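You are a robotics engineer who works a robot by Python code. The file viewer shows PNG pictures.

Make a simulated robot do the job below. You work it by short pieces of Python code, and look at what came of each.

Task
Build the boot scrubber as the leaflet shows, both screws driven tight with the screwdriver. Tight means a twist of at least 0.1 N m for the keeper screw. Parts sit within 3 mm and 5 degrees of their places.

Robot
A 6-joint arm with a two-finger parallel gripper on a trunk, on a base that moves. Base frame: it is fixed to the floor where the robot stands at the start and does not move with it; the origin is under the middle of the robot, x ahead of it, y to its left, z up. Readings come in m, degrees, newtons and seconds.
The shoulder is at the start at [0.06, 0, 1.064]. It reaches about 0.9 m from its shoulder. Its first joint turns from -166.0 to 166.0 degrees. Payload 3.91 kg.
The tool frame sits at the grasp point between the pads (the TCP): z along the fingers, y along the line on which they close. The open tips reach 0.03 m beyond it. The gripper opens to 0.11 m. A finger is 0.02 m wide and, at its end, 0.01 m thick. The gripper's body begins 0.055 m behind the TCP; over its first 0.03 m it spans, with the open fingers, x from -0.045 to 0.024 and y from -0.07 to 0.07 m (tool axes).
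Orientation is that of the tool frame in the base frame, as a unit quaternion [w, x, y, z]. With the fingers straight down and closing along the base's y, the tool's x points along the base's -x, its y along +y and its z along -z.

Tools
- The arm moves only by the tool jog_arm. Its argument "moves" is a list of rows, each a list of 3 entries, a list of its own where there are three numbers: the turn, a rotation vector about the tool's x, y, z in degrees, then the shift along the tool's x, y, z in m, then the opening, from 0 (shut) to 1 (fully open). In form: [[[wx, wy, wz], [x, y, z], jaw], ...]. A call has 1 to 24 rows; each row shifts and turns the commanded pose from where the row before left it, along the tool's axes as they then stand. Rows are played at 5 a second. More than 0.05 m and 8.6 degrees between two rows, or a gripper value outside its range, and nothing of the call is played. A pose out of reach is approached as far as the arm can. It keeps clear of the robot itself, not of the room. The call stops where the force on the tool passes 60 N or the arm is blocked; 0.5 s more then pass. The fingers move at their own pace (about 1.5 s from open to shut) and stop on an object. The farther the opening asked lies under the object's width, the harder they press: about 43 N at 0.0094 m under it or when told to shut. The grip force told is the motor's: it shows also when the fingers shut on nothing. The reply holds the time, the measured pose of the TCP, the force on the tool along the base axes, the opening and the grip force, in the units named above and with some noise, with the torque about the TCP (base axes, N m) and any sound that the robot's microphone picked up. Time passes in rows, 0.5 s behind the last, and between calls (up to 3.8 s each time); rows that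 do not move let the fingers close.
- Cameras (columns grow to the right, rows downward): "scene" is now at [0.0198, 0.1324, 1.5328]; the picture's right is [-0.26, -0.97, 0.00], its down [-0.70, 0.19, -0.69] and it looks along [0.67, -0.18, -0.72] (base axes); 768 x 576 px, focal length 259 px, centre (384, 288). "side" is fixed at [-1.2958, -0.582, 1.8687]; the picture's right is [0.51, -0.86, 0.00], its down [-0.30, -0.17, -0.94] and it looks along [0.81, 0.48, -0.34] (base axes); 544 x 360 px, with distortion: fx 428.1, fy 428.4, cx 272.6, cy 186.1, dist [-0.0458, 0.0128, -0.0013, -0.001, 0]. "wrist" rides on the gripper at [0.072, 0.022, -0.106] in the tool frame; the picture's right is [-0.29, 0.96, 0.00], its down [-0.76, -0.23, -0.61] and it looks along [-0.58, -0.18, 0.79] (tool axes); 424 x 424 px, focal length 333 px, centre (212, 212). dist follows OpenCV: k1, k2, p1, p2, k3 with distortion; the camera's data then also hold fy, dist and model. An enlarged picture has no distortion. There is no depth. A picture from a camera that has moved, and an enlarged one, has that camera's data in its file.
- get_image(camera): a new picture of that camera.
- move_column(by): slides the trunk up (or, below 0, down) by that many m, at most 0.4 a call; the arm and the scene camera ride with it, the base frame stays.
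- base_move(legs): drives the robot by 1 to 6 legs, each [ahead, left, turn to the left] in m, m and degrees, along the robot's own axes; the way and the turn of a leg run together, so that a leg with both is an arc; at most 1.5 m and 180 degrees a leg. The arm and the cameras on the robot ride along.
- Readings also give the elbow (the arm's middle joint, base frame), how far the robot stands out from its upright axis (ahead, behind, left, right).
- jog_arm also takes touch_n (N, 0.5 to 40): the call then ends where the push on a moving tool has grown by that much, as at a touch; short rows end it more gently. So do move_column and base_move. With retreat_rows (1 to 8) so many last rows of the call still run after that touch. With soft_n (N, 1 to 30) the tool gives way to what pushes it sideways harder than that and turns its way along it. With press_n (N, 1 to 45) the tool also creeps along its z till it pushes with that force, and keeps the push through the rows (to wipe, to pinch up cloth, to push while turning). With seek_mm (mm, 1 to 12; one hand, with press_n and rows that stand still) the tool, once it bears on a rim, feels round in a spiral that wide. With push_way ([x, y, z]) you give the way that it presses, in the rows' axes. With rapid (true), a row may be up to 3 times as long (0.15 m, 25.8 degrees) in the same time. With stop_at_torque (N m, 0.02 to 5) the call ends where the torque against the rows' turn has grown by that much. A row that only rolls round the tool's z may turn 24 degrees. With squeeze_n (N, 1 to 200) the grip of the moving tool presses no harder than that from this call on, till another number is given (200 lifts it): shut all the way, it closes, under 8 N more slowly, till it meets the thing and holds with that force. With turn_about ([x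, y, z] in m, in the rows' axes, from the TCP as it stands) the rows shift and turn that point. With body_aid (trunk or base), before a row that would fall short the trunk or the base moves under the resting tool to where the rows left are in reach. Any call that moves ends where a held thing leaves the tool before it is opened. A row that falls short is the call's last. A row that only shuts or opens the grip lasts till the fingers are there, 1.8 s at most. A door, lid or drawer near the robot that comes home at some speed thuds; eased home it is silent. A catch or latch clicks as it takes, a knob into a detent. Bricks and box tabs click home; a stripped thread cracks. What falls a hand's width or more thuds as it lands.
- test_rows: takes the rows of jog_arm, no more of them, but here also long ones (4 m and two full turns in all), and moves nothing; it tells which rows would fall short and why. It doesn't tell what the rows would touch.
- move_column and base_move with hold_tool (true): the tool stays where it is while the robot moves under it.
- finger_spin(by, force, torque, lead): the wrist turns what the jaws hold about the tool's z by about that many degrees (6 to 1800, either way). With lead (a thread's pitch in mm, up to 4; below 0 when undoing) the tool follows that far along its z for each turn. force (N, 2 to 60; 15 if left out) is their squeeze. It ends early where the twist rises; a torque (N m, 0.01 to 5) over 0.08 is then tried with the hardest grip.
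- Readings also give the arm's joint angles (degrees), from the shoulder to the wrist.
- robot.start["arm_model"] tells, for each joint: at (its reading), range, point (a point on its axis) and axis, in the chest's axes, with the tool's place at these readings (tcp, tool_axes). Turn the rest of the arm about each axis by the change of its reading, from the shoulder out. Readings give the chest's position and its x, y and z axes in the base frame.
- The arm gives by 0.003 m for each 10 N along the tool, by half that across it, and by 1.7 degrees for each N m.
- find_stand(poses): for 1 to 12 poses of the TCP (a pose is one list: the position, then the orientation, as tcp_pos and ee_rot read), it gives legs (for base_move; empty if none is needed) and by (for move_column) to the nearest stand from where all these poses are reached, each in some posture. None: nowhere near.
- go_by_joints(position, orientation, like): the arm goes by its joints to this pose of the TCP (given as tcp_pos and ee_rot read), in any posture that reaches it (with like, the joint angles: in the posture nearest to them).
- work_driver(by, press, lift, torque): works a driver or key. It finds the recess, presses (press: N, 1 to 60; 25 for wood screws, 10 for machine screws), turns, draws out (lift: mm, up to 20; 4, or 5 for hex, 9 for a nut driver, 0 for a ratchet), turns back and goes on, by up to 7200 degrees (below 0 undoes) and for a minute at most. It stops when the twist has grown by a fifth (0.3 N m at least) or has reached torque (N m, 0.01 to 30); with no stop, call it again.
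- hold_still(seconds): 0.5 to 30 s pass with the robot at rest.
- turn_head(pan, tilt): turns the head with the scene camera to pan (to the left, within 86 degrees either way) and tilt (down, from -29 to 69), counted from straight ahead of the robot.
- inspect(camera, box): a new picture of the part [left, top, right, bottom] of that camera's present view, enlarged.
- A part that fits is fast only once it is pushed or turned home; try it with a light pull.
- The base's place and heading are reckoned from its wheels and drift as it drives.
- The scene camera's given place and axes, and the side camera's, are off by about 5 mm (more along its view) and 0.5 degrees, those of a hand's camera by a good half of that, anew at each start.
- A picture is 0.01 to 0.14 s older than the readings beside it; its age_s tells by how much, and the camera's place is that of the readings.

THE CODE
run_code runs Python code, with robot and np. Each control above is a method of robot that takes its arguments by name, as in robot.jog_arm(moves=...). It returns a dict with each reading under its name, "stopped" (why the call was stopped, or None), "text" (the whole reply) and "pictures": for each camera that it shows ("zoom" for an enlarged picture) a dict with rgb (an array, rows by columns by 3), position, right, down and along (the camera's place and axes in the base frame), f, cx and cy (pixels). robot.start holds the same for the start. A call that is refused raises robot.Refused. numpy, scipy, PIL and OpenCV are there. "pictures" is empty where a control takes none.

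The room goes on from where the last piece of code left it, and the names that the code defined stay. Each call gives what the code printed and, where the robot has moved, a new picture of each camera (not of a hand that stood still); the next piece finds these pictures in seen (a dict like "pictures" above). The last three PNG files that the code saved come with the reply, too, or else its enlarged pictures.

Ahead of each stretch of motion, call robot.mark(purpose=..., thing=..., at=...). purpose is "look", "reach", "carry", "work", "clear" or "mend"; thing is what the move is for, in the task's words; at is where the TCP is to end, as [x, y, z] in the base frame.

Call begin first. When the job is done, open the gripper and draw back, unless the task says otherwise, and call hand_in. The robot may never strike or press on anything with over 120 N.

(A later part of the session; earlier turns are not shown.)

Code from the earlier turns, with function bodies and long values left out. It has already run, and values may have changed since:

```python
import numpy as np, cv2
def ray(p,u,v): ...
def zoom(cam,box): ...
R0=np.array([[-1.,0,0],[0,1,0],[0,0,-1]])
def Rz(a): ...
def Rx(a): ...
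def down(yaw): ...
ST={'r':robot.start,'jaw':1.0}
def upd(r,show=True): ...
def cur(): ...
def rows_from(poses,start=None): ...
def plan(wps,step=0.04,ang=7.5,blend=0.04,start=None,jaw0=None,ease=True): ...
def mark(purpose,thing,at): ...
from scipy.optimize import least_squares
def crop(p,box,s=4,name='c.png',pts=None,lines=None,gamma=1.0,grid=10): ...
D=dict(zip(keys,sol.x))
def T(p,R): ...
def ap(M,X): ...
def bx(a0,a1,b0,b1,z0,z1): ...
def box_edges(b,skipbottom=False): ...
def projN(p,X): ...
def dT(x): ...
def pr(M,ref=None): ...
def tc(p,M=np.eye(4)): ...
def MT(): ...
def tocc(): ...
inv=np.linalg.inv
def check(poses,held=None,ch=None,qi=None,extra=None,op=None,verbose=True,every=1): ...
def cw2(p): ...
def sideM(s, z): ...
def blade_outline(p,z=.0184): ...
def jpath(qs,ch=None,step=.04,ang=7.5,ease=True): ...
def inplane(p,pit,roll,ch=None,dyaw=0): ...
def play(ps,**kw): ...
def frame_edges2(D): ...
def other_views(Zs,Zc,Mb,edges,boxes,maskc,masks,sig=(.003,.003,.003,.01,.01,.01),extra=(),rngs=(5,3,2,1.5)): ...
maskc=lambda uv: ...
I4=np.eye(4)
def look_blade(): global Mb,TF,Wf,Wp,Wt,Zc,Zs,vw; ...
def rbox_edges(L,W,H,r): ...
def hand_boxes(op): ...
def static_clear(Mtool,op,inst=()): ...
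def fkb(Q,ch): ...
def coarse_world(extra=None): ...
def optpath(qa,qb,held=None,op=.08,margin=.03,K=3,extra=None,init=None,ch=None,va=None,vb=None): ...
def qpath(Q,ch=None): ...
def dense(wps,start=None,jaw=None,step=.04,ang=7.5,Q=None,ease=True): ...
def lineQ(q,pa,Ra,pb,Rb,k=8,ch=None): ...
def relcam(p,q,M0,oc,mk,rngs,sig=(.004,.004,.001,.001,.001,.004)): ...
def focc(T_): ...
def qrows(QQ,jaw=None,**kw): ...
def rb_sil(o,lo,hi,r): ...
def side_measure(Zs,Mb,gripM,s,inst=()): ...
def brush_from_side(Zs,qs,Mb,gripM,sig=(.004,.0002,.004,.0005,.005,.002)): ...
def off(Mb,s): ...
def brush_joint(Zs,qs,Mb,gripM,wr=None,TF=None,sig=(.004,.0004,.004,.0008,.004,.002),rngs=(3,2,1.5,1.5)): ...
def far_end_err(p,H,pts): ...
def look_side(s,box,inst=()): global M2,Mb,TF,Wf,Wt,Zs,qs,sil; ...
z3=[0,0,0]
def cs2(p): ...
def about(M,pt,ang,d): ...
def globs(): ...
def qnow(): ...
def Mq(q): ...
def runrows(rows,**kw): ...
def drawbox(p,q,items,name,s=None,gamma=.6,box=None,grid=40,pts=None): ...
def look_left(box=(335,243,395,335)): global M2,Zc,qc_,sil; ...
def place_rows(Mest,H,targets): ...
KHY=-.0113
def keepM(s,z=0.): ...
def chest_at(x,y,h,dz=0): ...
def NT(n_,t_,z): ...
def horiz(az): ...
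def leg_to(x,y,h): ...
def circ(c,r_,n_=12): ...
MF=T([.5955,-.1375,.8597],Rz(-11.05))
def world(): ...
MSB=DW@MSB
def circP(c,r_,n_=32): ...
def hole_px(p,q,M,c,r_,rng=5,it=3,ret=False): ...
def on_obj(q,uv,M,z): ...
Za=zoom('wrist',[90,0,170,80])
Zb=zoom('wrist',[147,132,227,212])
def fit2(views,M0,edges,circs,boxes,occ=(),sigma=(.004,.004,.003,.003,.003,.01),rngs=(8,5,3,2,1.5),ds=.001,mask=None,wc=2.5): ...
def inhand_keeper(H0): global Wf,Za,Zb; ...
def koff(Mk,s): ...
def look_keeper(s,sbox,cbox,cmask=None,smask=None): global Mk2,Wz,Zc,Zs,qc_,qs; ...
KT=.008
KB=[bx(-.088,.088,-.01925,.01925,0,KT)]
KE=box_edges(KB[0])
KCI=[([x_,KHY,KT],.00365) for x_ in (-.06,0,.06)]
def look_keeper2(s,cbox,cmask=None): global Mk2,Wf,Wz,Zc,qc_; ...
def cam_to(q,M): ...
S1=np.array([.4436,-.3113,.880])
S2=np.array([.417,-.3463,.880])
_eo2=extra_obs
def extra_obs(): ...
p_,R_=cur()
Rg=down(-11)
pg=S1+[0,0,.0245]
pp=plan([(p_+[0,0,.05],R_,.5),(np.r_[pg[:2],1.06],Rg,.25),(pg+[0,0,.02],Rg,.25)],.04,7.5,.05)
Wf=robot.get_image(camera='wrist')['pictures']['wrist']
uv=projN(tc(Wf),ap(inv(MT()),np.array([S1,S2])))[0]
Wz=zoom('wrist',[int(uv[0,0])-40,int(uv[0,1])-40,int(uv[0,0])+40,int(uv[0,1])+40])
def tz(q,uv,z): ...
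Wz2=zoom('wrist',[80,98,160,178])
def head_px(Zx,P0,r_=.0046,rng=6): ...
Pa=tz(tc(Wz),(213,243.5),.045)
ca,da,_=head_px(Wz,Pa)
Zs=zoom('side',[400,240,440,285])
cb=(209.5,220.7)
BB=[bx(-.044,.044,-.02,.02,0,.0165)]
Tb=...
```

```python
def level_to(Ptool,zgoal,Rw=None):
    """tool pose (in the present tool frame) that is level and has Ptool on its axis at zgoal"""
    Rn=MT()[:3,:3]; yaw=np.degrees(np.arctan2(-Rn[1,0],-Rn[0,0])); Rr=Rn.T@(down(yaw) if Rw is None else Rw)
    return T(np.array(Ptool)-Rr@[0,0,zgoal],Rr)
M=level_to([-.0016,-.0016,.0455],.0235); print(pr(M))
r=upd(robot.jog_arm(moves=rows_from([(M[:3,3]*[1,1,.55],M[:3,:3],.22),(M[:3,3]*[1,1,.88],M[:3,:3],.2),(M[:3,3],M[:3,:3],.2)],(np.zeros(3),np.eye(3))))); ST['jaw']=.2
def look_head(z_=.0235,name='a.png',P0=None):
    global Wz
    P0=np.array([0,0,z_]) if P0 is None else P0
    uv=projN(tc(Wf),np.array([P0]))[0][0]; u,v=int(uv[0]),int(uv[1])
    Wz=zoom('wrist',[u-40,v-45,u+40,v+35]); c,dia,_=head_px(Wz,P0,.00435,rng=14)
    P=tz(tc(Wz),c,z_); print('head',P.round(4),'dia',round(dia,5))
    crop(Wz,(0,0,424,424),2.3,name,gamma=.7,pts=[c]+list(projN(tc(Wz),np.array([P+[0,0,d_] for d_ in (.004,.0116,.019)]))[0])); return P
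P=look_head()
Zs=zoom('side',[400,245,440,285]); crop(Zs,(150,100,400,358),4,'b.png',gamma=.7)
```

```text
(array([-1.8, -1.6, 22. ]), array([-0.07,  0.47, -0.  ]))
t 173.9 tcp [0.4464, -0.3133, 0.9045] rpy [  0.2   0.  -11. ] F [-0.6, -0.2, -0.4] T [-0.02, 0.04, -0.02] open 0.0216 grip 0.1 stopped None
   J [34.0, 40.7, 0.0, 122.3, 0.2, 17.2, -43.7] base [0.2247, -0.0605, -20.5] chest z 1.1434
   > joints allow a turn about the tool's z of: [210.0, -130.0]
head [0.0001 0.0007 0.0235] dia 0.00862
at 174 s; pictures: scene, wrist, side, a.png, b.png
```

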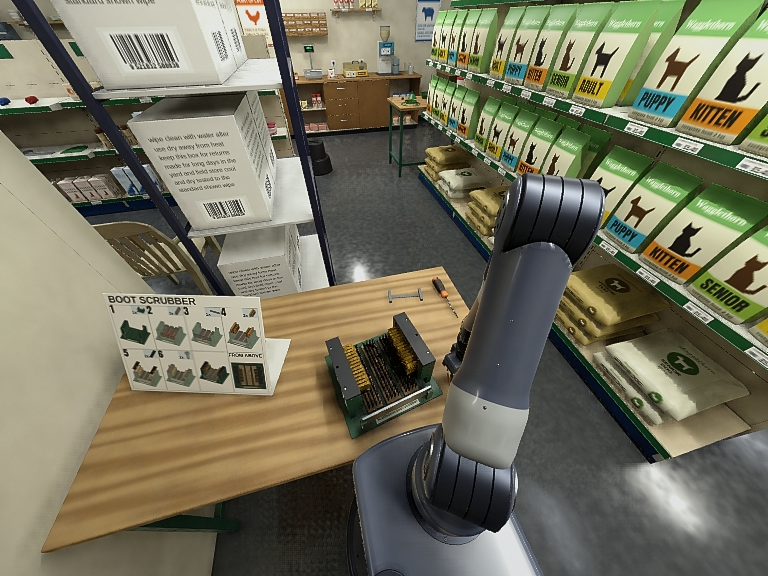

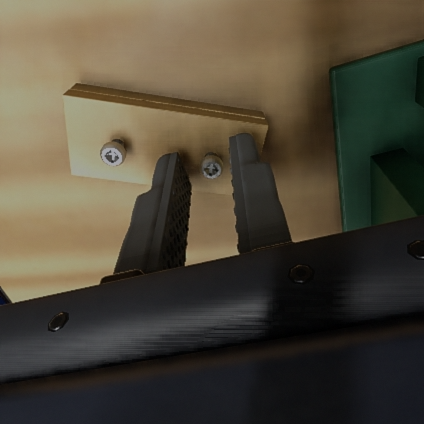

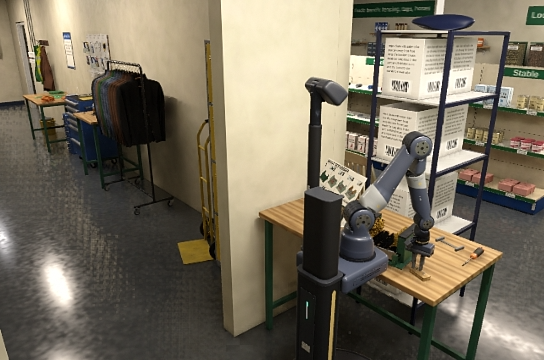

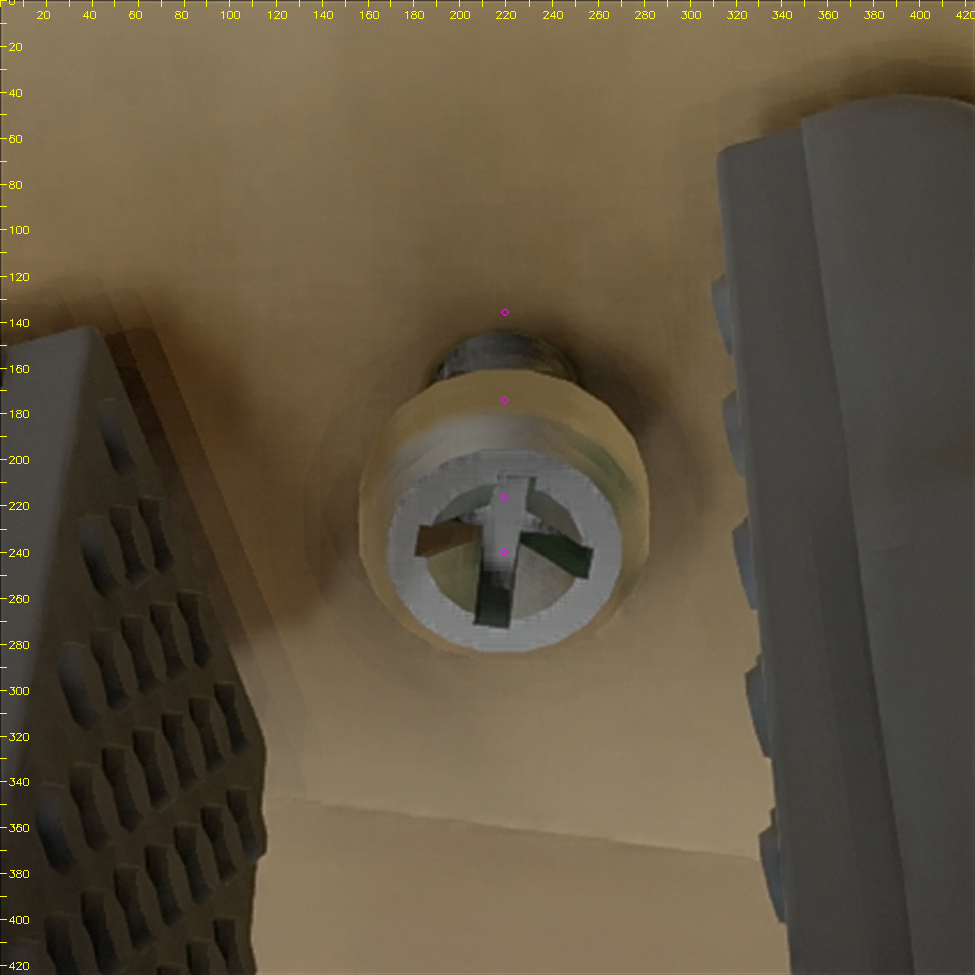

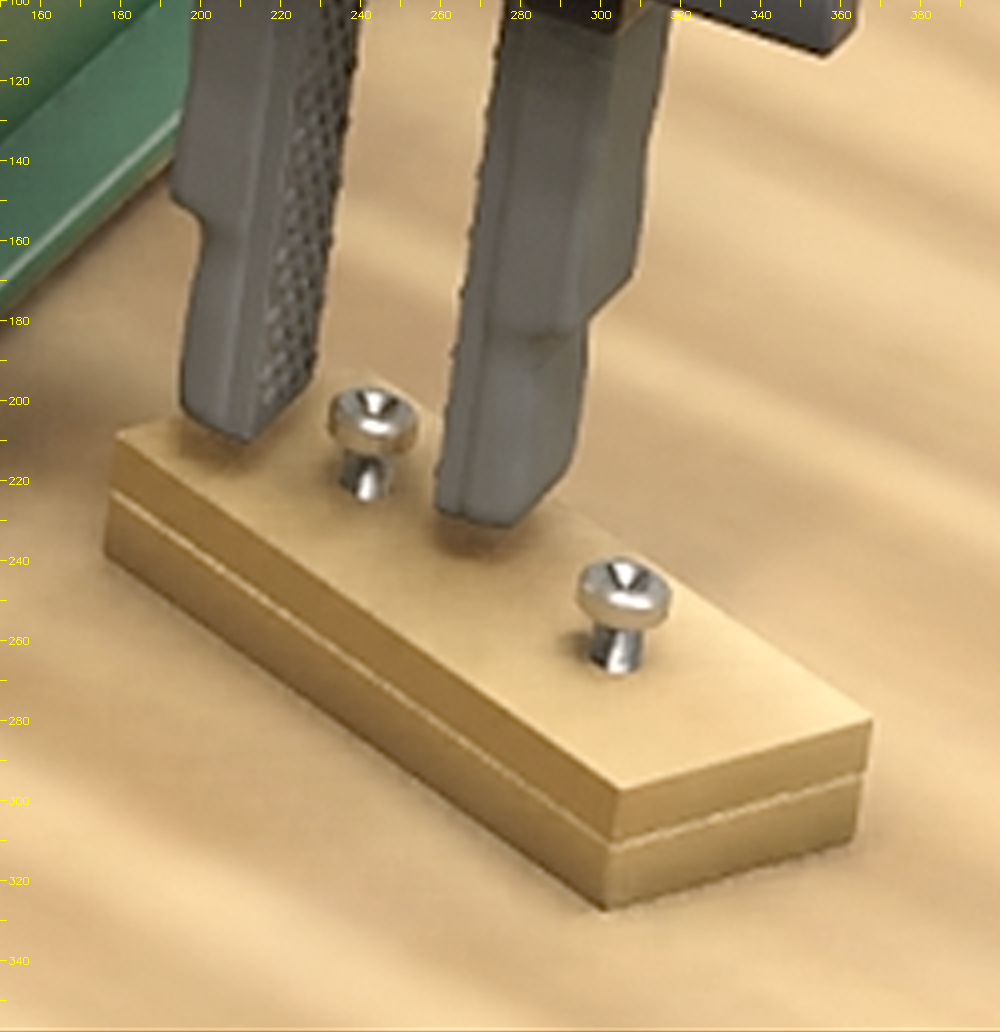

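```python
r=upd(robot.jog_arm(moves=[[z3,[0,.0006,0],.16],[z3,z3,0.]],squeeze_n=20)); ST['jaw']=0.
P=look_head()
```

```text
t 175.3 tcp [0.4454, -0.3112, 0.904] rpy [ -0.3   0.4 -11. ] F [0.9, 0.0, -0.2] T [0.0, 0.01, -0.02] open 0.0097 grip 20.2 stopped None
   J [33.5, 40.7, 0.0, 122.5, -1.6, 16.9, -41.5] base [0.2247, -0.0605, -20.5] chest z 1.1434
   > joints allow a turn about the tool's z of: [210.0, -130.0]
head [-0.0004 -0.0001  0.0235] dia 0.0087
at 175 s; pictures: scene, wrist, side, a.png
```

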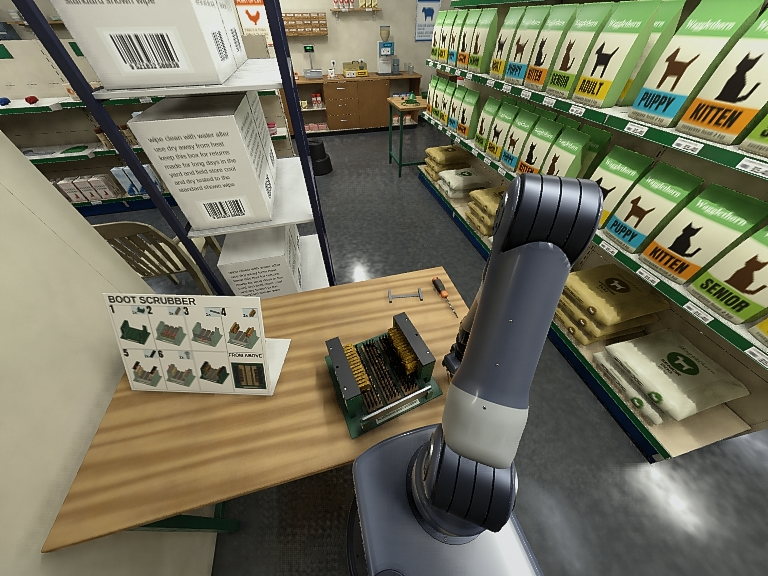

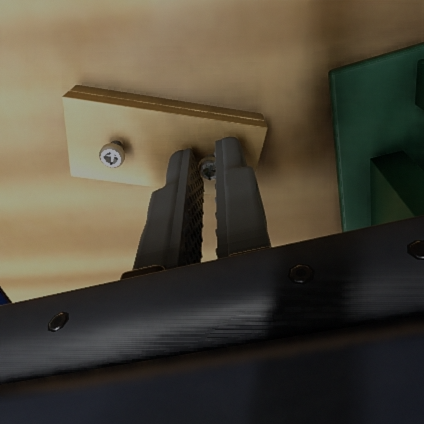

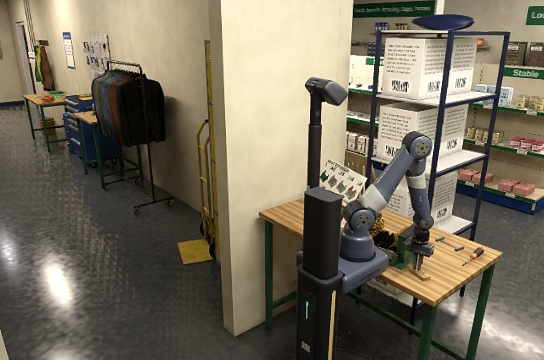

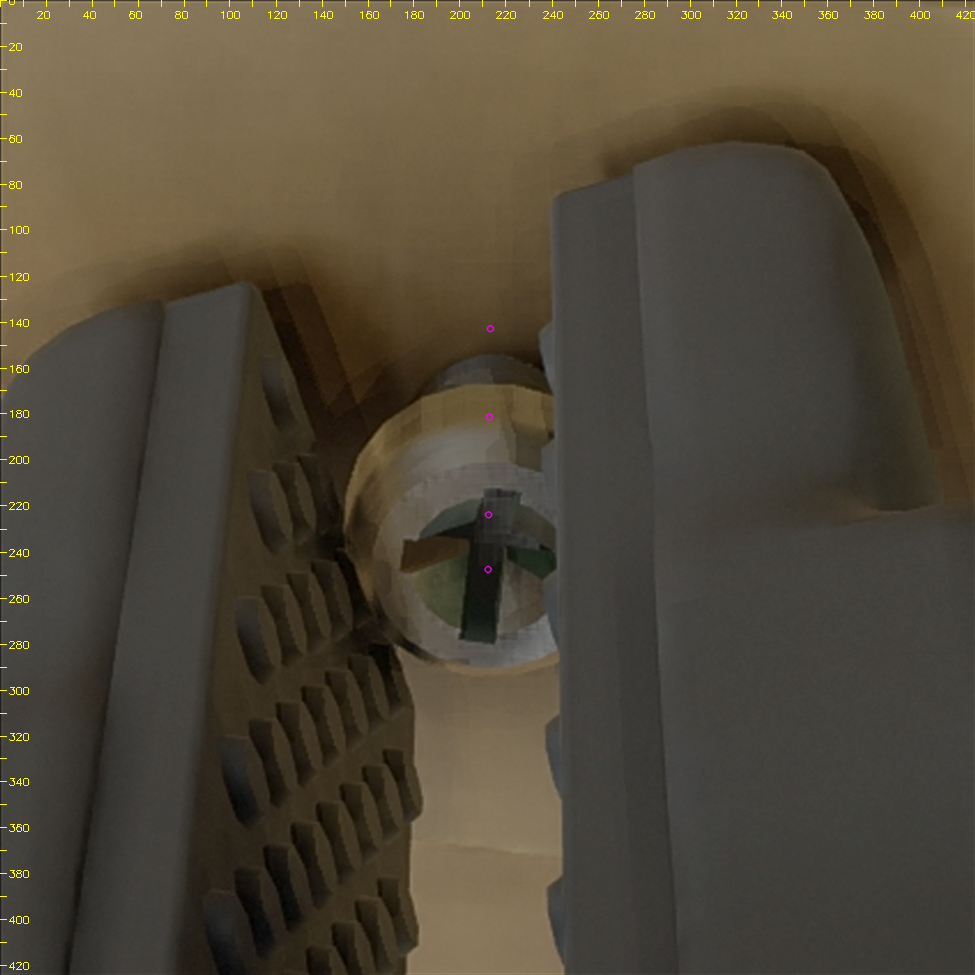

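```python
HOLE={s:ap(MF,[0,s*.1168,D['H']+KT]) for s in (1,-1)}
mark('carry','screw',(HOLE[1]+[0,0,.035]).round(3).tolist())
r=upd(robot.jog_arm(moves=[[z3,[0,0,-.004],0.],[z3,[0,0,-.007],0.],[z3,[0,0,-.012],0.]]))
P=look_head()
Zs=zoom('side',[400,240,440,280]); crop(Zs,(150,100,400,358),4,'b.png',gamma=.7)
```

```text
t 176.3 tcp [0.4457, -0.3132, 0.9265] rpy [ -0.3   0.4 -11. ] F [0.3, -0.1, -1.3] T [0.03, 0.02, 0.02] open 0.0097 grip 20.1 stopped None
   J [33.4, 36.0, 0.0, 122.7, -1.2, 21.3, -41.8] base [0.2247, -0.0605, -20.5] chest z 1.1434
   > joints allow a turn about the tool's z of: [210.0, -130.0]
head [-0.0001  0.0002  0.0235] dia 0.00885
at 176 s; pictures: scene, wrist, side, a.png, b.png
```

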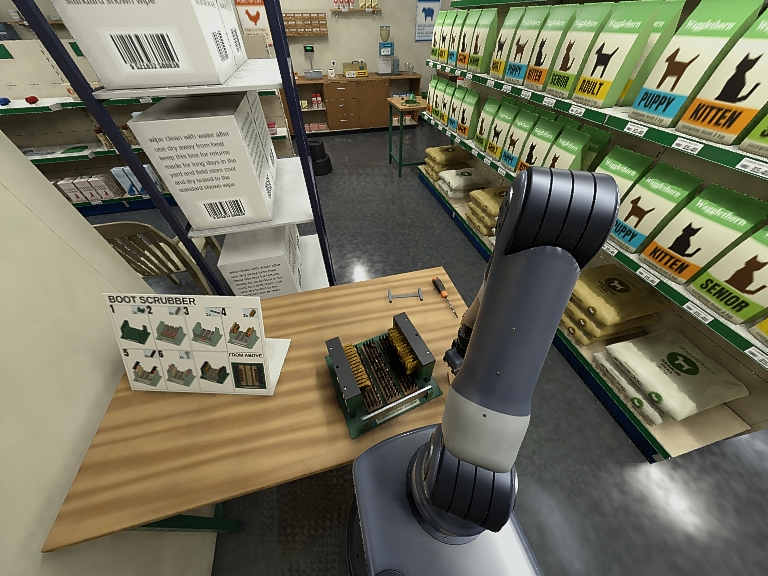

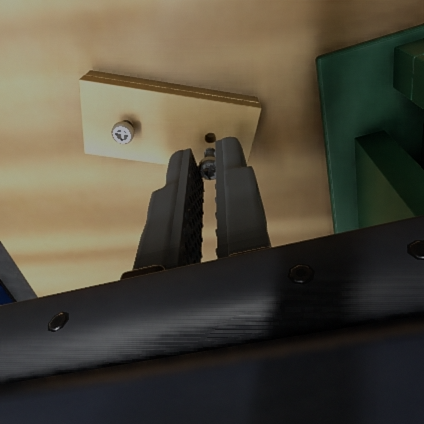

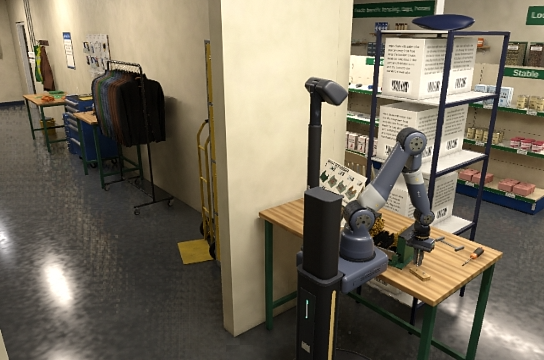

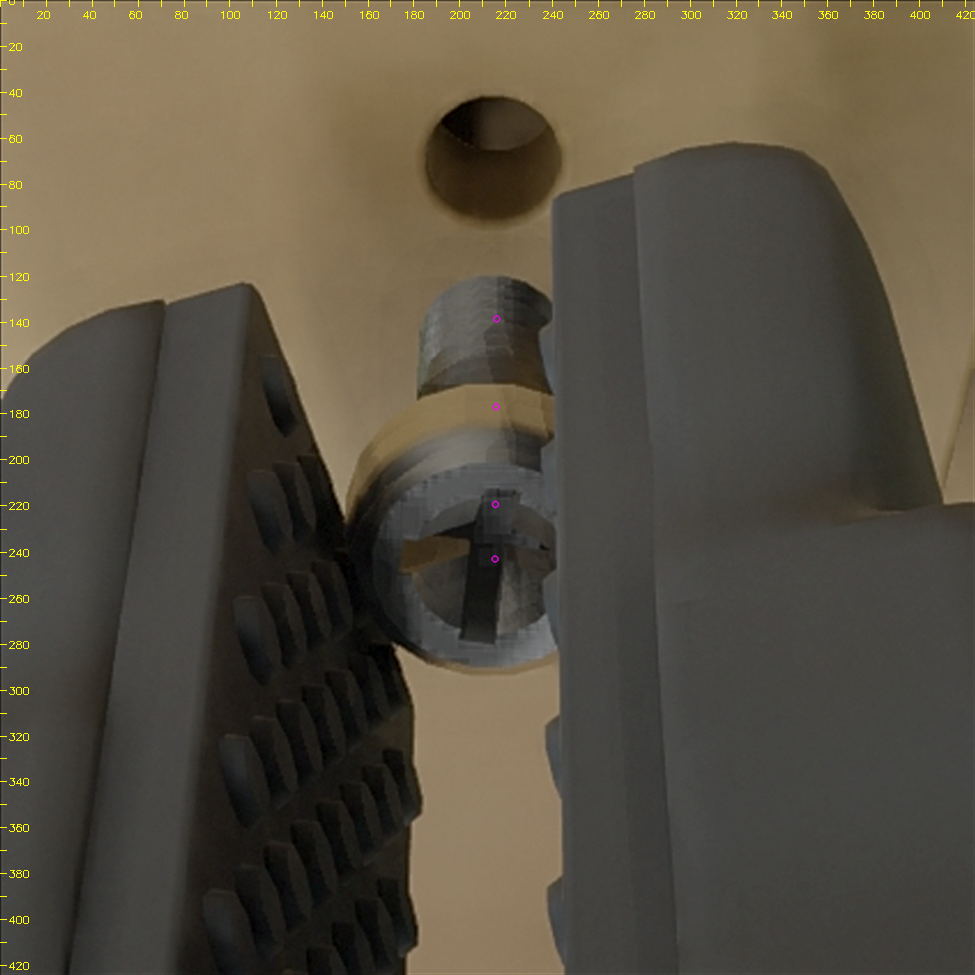

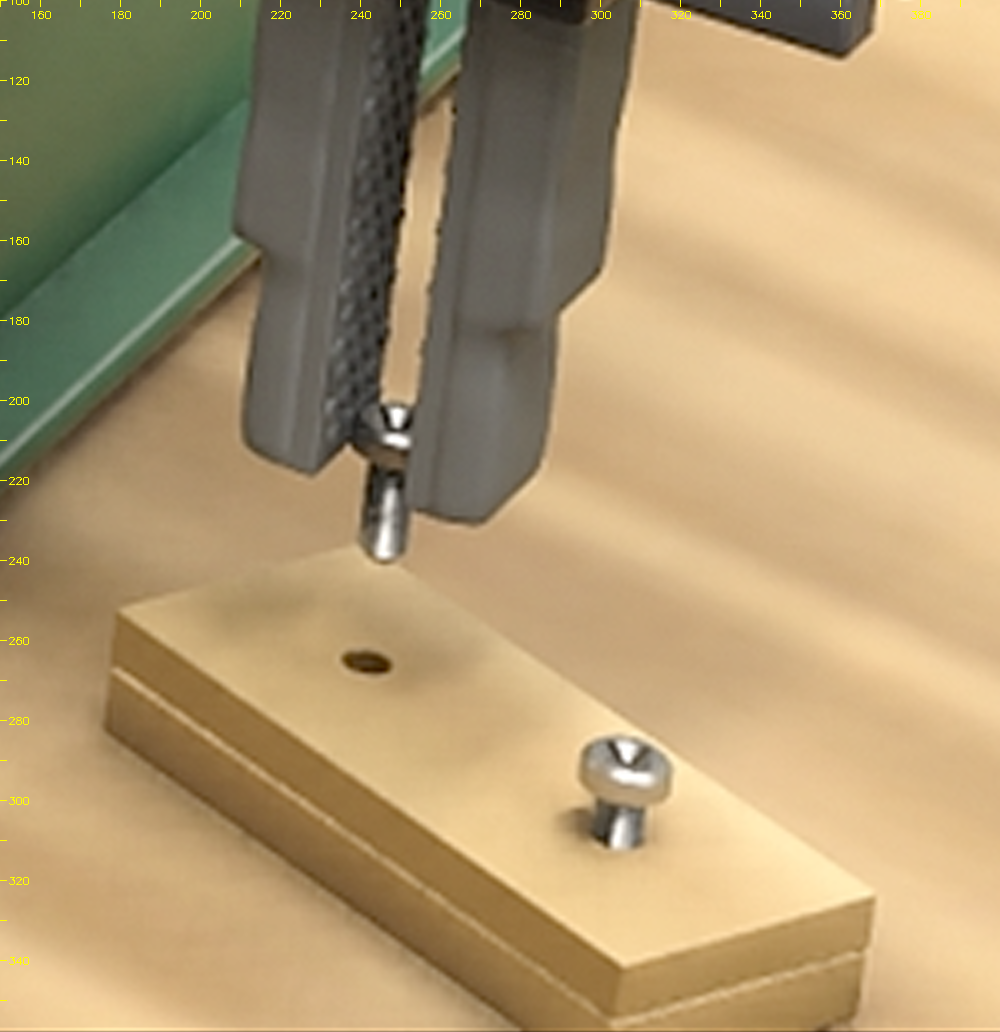

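```python
TIP=np.array([-.0004,-.0002,.042]); SCB=[bx(-.003,.003,-.003,.003,.03,.042)]
p_,R_=cur(); Rg=down(-11); pg=HOLE[1]+[0,0,.001+.042+.009]
pp=plan([(np.r_[p_[:2],1.075],Rg,0),(pg+[0,0,.03],Rg,0),(pg,Rg,0)],.04,7.5,.05)
Q=check(pp,held=(I4,SCB),op=.01,extra=extra_obs())
r=play(pp)
def keeper_in_tool(s,M0=None,occ=None,name='a.png'):
    global Wf,Za,Zb
    Wf=robot.get_image(camera='wrist')['pictures']['wrist']; M0=inv(MT())@MF@keepM(s) if M0 is None else M0
    M1=fit2([(Wf,tc(Wf))],M0,KE,KCI,KB,occ=[tocc()]+(occ or []),sigma=(.004,.004,.003,.002,.002,.01),rngs=(8,5,3,2,1.5))
    drawbox(Wf,tc(Wf),[(M1,KE)],name,gamma=.5,pts=list(projN(tc(Wf),ap(M1,np.array([c for c,_ in KCI])))[0]))
    print('keeper',pr(M1),'hole',ap(M1,[0,KHY,KT]).round(4),'kin',ap(M0,[0,KHY,KT]).round(4)); return M1
M1=keeper_in_tool(1,occ=[(I4,SCB)],name='b.png')
Wz=zoom('wrist',[168,110,248,190]); Ph=ap(M1,[0,KHY,KT]); c,dia,c0=hole_px(Wz,tc(Wz),M1,[0,KHY,KT],.00365,rng=8); print(c,c0,dia,tz(tc(Wz),c,Ph[2]))
crop(Wz,(0,0,424,424),2.3,'a.png',gamma=.5,pts=[c]+list(projN(tc(Wz),np.array([TIP]))[0]))
```

```text
rows 14 ik err max 0.0 J min [-31.   7.   0. 108.  -1.  26. -43.] max [ 33.  32.   0. 123.  -0.  54.  21.] end [-31.  23.   0. 109.  -0.  49.  21.] maxstep 9.0
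   {('hand', 'frame'): (0.0288, 0), ('hand', 'screws'): (0.0494, 0), ('hand', 'inR'): (0.0443, 0), ('hand', 'inL'): (0.0313, 13), ('hand', 'kR'): (0.0241, 0), ('hand', 'kL'): (0.022, 13), ('held', 'frame'): (0.018, 13), ('held', 'screws'): (0.0375, 0), ('held', 'inL'): (0.02, 13), ('held', 'kR'): (0.0422, 6), ('held', 'kL'): (0.01, 13)}
t 179.6 tcp [0.6176, -0.0214, 1.0426] rpy [  0.4  -0.1 -11. ] F [0.2, -0.6, 0.6] T [-0.02, -0.02, 0.01] open 0.0097 grip 19.6 stopped None
   J [-30.3, 22.1, 0.0, 109.1, 0.4, 48.6, 20.6] base [0.2247, -0.0605, -20.5] chest z 1.1444
   > joints allow a turn about the tool's z of: [150.0, -190.0]
fit2 n 260 med 0.64 d mm [0.32 0.52 2.48] deg [ 0.   -0.01  0.31]
keeper (array([ -0.2, -13.6,  58.1]), array([-179.65,    0.1 ,   -0.28])) hole [-0.0001 -0.0022  0.0502] kin [-0.0005 -0.0017  0.0526]
[197.8868 186.3127] [202.4873 188.3876] 0.0073045679283797816 [ 0.0002 -0.0026  0.0502]
at 180 s; pictures: scene, wrist, side, b.png, a.png
```

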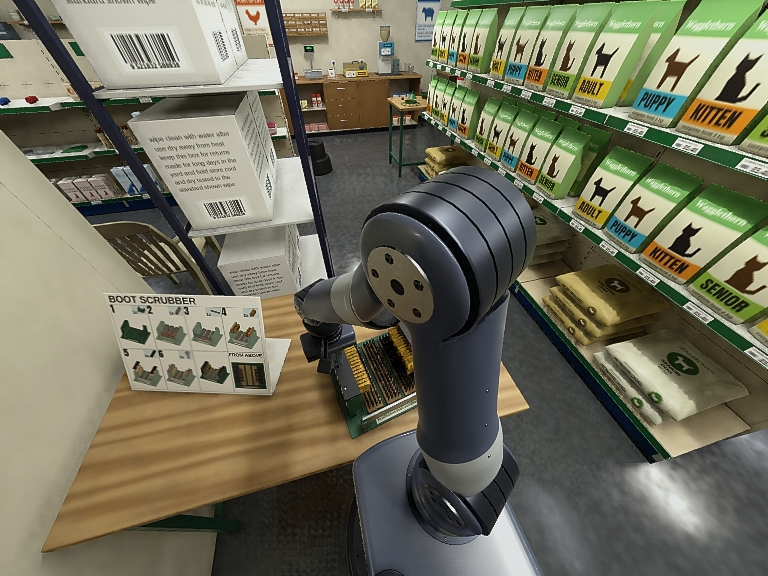

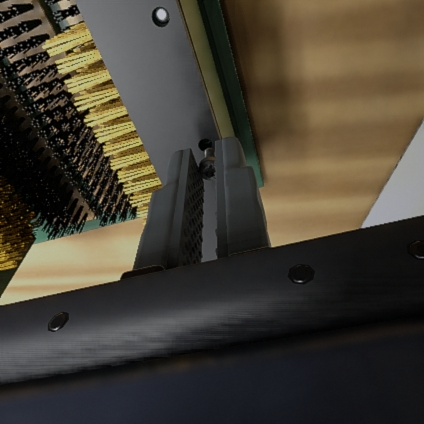

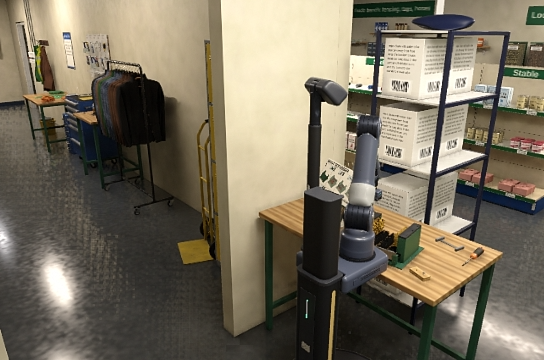

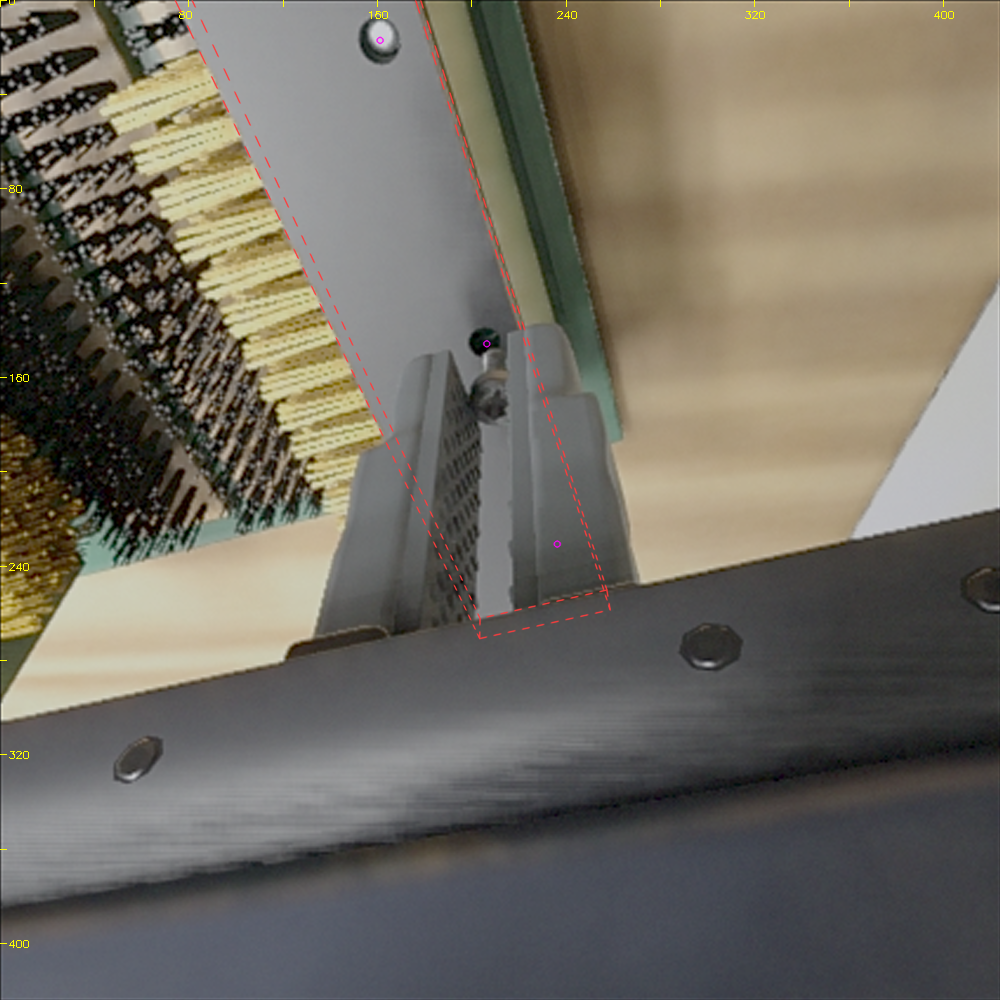

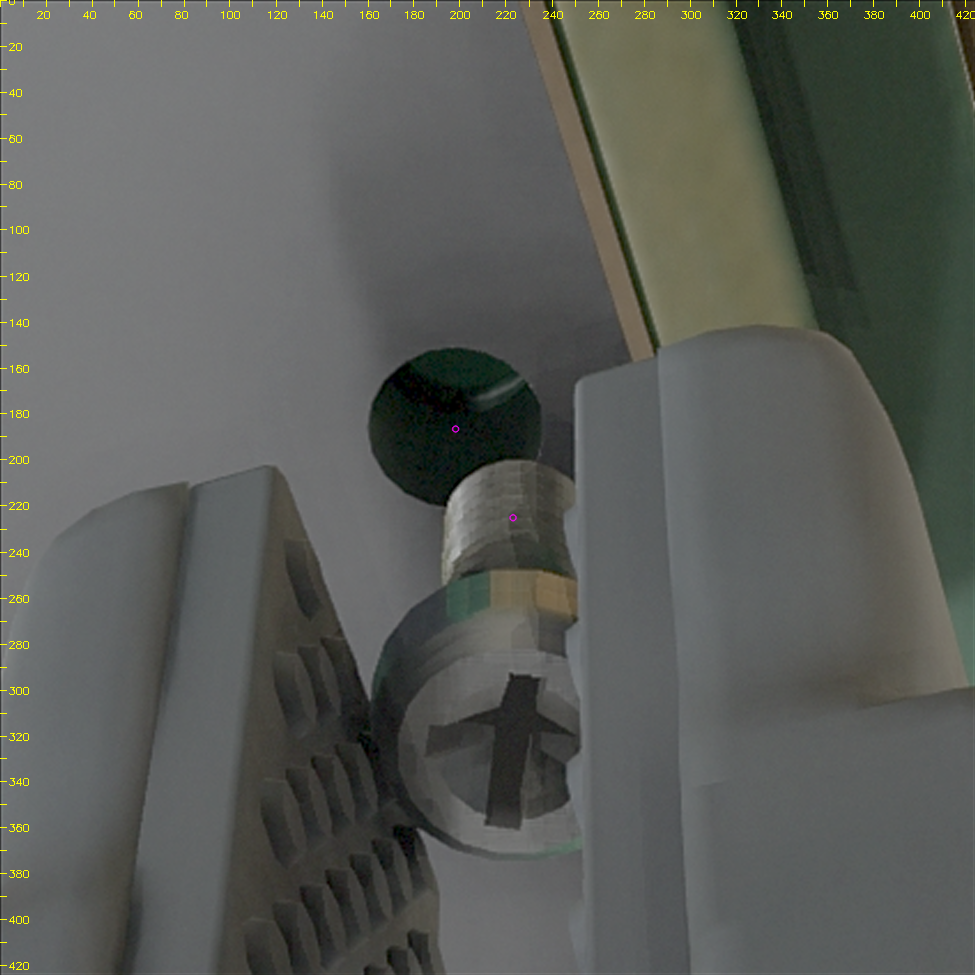

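```python
def holes_in_tool(M0,s,rng=10,rngm=None):
    global Za,Zb
    hs=[]; Zs_=[]; sg=1 if M0[0,0]<0 else -1
    for x_ in (-.06*sg,0.):
        uv=projN(tc(Wf),ap(M0,np.array([[x_,KHY,KT]])))[0][0]; u,v=int(np.clip(uv[0],40,384)),int(np.clip(uv[1],40,384))
        Zx=zoom('wrist',[u-40,v-40,u+40,v+40]); Zs_.append(Zx)
        c_px,dia,c0=hole_px(Zx,tc(Zx),M0,[x_,KHY,KT],.00365,rng=rng); hs.append((tc(Zx),c_px,x_)); print(c_px.round(1),c0.round(1),round(dia,5))
    sig=np.array([.004,.004,.004,.001,.001,.01])
    x=least_squares(lambda y:np.r_[np.concatenate([(projN(q_,ap(M0@dT(y),np.array([[x_,KHY,KT]])))[0][0]-uv)/.5 for q_,uv,x_ in hs]),y/sig],np.zeros(6),x_scale=sig).x
    Za,Zb=Zs_; H=M0@dT(x); print('keeper',pr(H),'hole',ap(H,[0,KHY,KT]).round(4)); return H
M1=holes_in_tool(M1,1); Ph=ap(M1,[0,KHY,KT])
M=level_to(Ph,.042+.002); M[:3,3]-=TIP*[1,1,0]; print(pr(M))
r=upd(robot.jog_arm(moves=rows_from([(M[:3,3]*[1,1,.5],M[:3,:3],0),(M[:3,3],M[:3,:3],0)],(np.zeros(3),np.eye(3)))))
M0=inv(M)@M1
uv=projN(tc(Wf),ap(M0,np.array([[.06,KHY,KT]])))[0][0]; u,v=int(uv[0]),40
Za=zoom('wrist',[u-40,0,u+40,80]); c_px,dia,c0=hole_px(Za,tc(Za),M0,[.06,KHY,KT],.00365,rng=22); dP=tz(tc(Za),c_px,ap(M0,[.06,KHY,KT])[2])-ap(M0,[.06,KHY,KT]); print(dP,dia)
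Wz=zoom('wrist',[168,110,248,190]); Ph=ap(M0,[0,KHY,KT])+dP; print(Ph)
crop(Wz,(120,100,320,300),4.5,'a.png',gamma=.5,grid=20,pts=list(projN(tc(Wz),np.vstack([circP(Ph,.00367,20)[0],circP(TIP-[0,0,.0005],.003,12)[0]]))[0]))
```

```text
[215.3  91.3] [217.1  89.5] 0.00735
[208.3 212.4] [213.1 214.9] 0.00728
keeper (array([ -0.3, -14.1,  59.3]), array([-179.65,    0.1 ,   -0.11])) hole [-0.0003 -0.0028  0.0513]
(array([ 0.1, -2.3,  7.3]), array([0.35, 0.08, 0.  ]))
t 180.6 tcp [0.6171, -0.0244, 1.035] rpy [ -0.3   0.2 -11. ] F [0.1, -0.5, -0.1] T [-0.01, 0.0, 0.01] open 0.0097 grip 20.5 stopped None
   J [-30.2, 23.0, 0.0, 109.5, -0.1, 47.6, 20.8] base [0.2247, -0.0605, -20.5] chest z 1.1444
   > joints allow a turn about the tool's z of: [150.0, -190.0]
[-0.0009  0.0007 -0.    ] 0.007372638603246039
[-0.0013  0.0005  0.044 ]
at 181 s; pictures: scene, wrist, side, a.png
```

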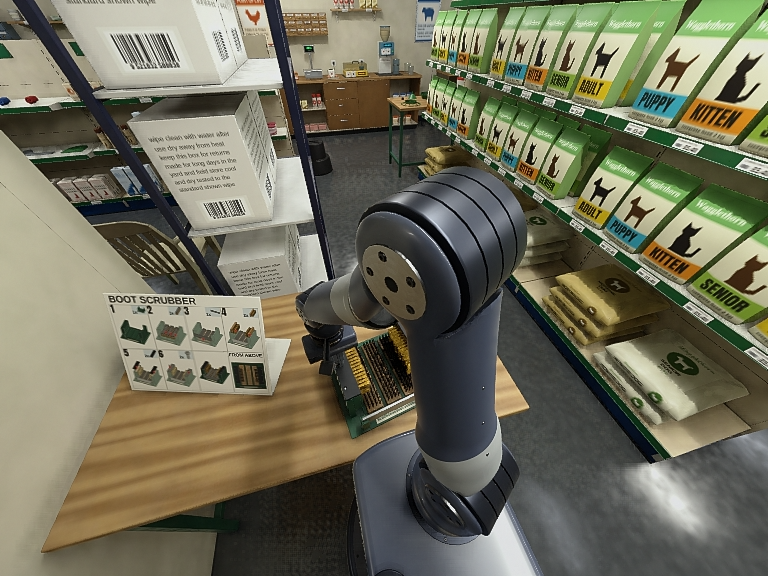

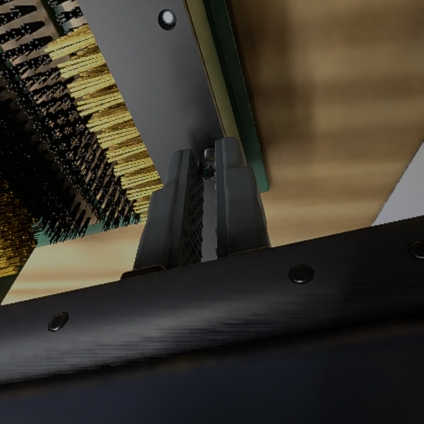

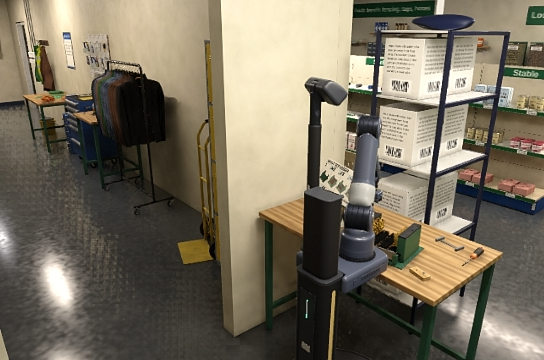

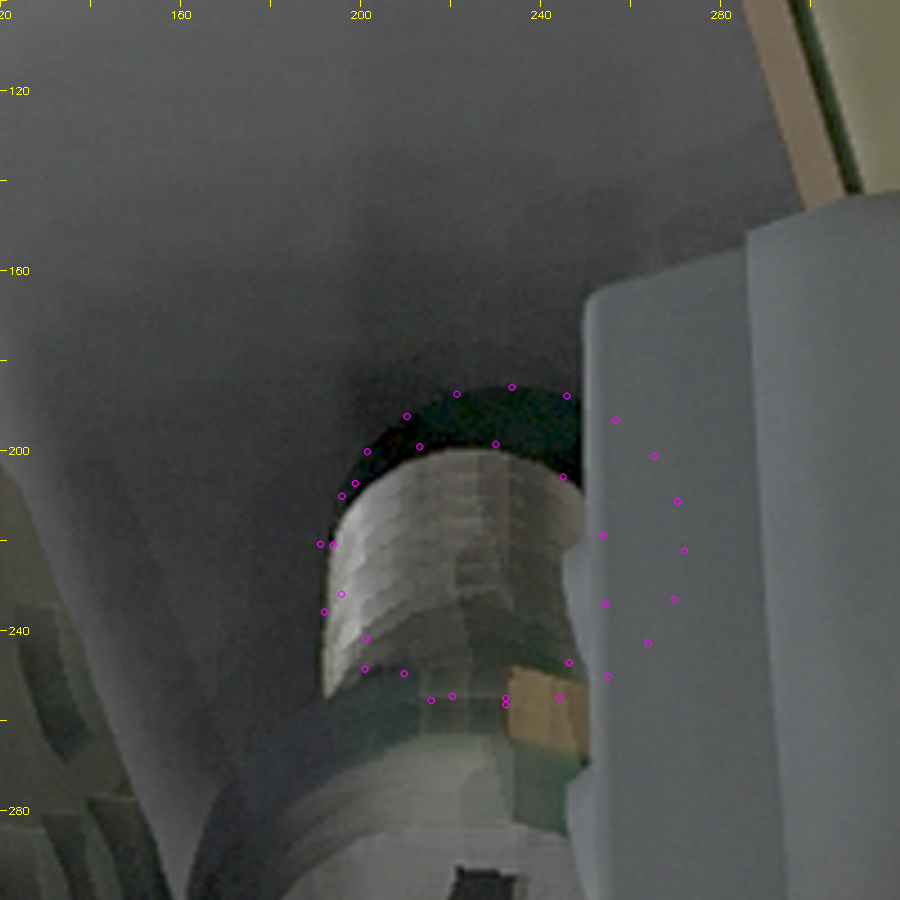

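```python
z_before=cur()[0][2]
r=upd(robot.jog_arm(moves=[[z3,[-.0008,.0007,.0005],0.],[z3,[0,0,.0015],0.],[z3,[0,0,.002],0.],[z3,[0,0,.002],0.],[z3,[0,0,.002],0.],[z3,[0,0,.002],0.],[z3,[0,0,.0015],0.]],touch_n=3))
print('sank',z_before-cur()[0][2])
Wz=zoom('wrist',[168,110,248,190]); crop(Wz,(0,0,424,424),2.3,'a.png',gamma=.5)
def near_hole(z_,x_=.06):
    global Za
    M0=T([0,KHY if x_>0 else -KHY,z_+KT],Rx(180) if x_>0 else R0)
    uv=projN(tc(Wf),ap(M0,np.array([[x_,KHY,KT]])))[0][0]; u=int(uv[0])
    Za=zoom('wrist',[u-40,0,u+40,80]); c_px,dia,c0=hole_px(Za,tc(Za),M0,[x_,KHY,KT],.00365,rng=22); P=tz(tc(Za),c_px,z_); print('near hole',P.round(4),round(dia,5)); return P
P=near_hole(.044-(z_before-cur()[0][2]))
```

```text
t 182.8 tcp [0.6177, -0.0234, 1.0247] rpy [ -0.1   0.2 -11. ] F [-0.1, 0.7, 0.6] T [0.03, 0.01, -0.02] open 0.0098 grip 19.9 stopped stopped in row 7: the force on the tool changed by as much as was asked; the commanded pose now lies on the row's line, as far along as the tool got
   J [-30.3, 24.6, 0.0, 109.9, -0.1, 45.6, 20.8] base [0.2247, -0.0605, -20.5] chest z 1.1444
   > joints allow a turn about the tool's z of: [150.0, -190.0]
   > stopped in row 7: the force on the tool changed by as much as was asked; the commanded pose now lies on the row's line, as far along as the tool got
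sank 0.010299999999999976
near hole [ 0.0592 -0.0007  0.0337] 0.00739
at 183 s; pictures: scene, wrist, side, a.png
```

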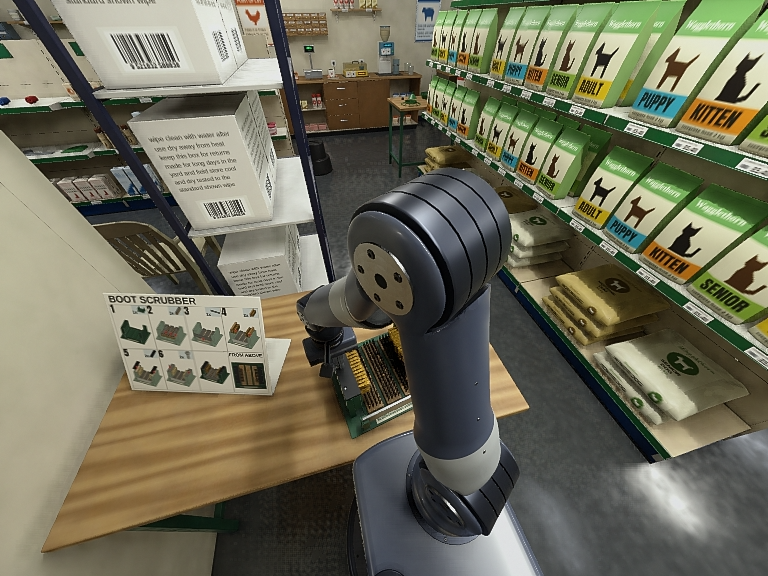

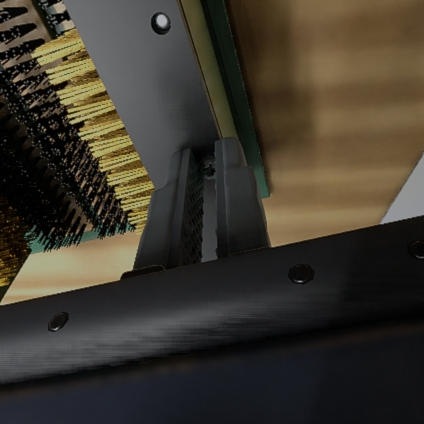

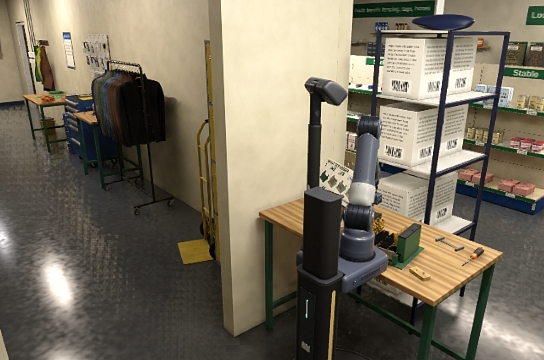

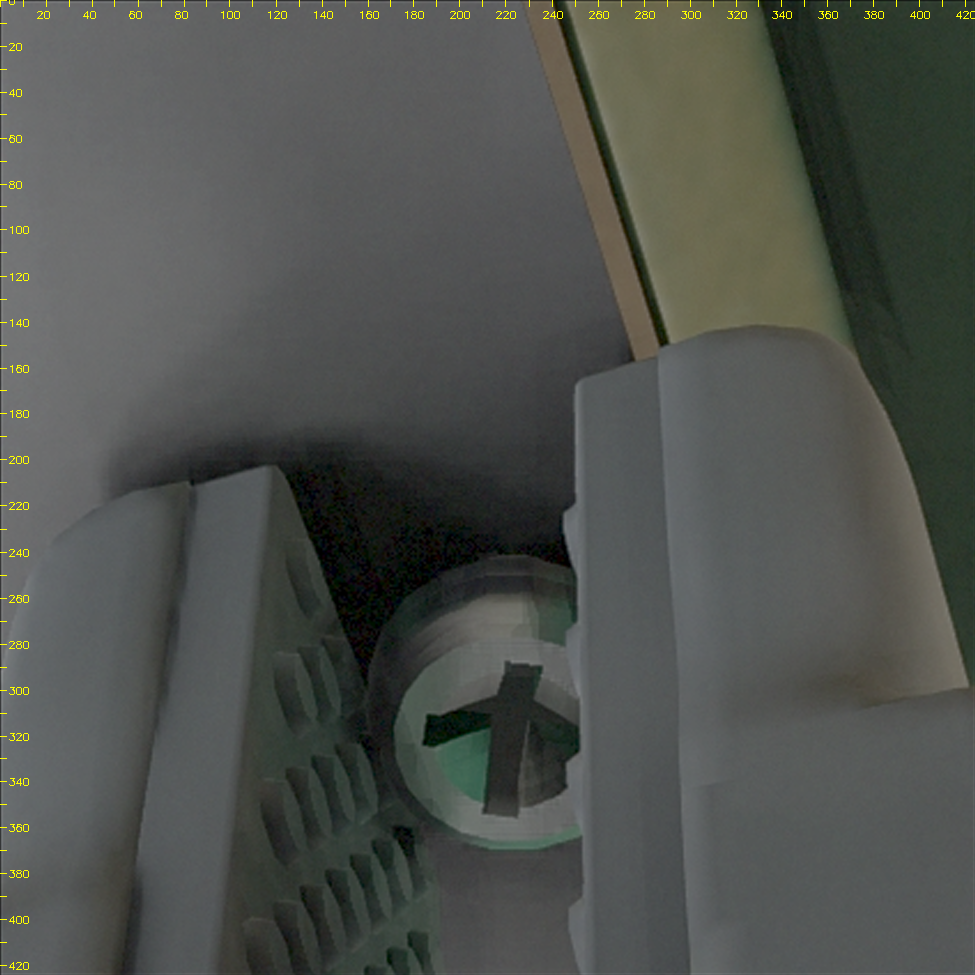

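```python
mark('work','screw',cur()[0].round(3).tolist())
r=upd(robot.finger_spin(by=360,force=15,torque=0.05,lead=1.0)); print(r['text'])
```

```text
t 206.5 tcp [0.6199, -0.0248, 1.0243] rpy [ -0.3  -0.3 -11.2] F [0.2, -0.3, -0.8] T [-0.03, 0.01, -0.02] open 0.0174 grip 0.1 stopped None
   J [-30.4, 24.6, 0.0, 110.0, -0.5, 45.3, 21.6] base [0.2247, -0.0605, -20.5] chest z 1.1444
   > mean force: [0.13, 0.32, -0.3]
   > fingers rolled: 360.0
   > strokes: 4
time_s: 206.5
tcp_pos: [0.6199, -0.0248, 1.0243]
ee_rot: [0.002, 0.098, 0.995, -0.003]
contact_force: [0.2, -0.3, -0.8]
mean force: [0.13, 0.32, -0.3]
wrist_torque: [-0.03, 0.01, -0.02]
opening: 0.0174
gripper_force: 0.1
joint angles: [-30.4, 24.6, 0.0, 110.0, -0.5, 45.3, 21.6]
elbow: [0.4027, -0.0615, 1.4871]
trunk travel left (down, up): [-0.584, 0.006]
robot x, y, heading: [0.2247, -0.0605, -20.5]
stands out: [0.414, 0.296, 0.296, 0.296]
chest position: [0.2234, -0.0604, 1.1444]
chest axes: [[0.9367, -0.3501, -0.0004], [0.3501, 0.9367, -0.0008], [0.0007, 0.0006, 1.0]]
head pan, tilt: [-15.1, 46.1]
fingers rolled: 360.0
strokes: 4
at 207 s; pictures: scene, wrist, side
```

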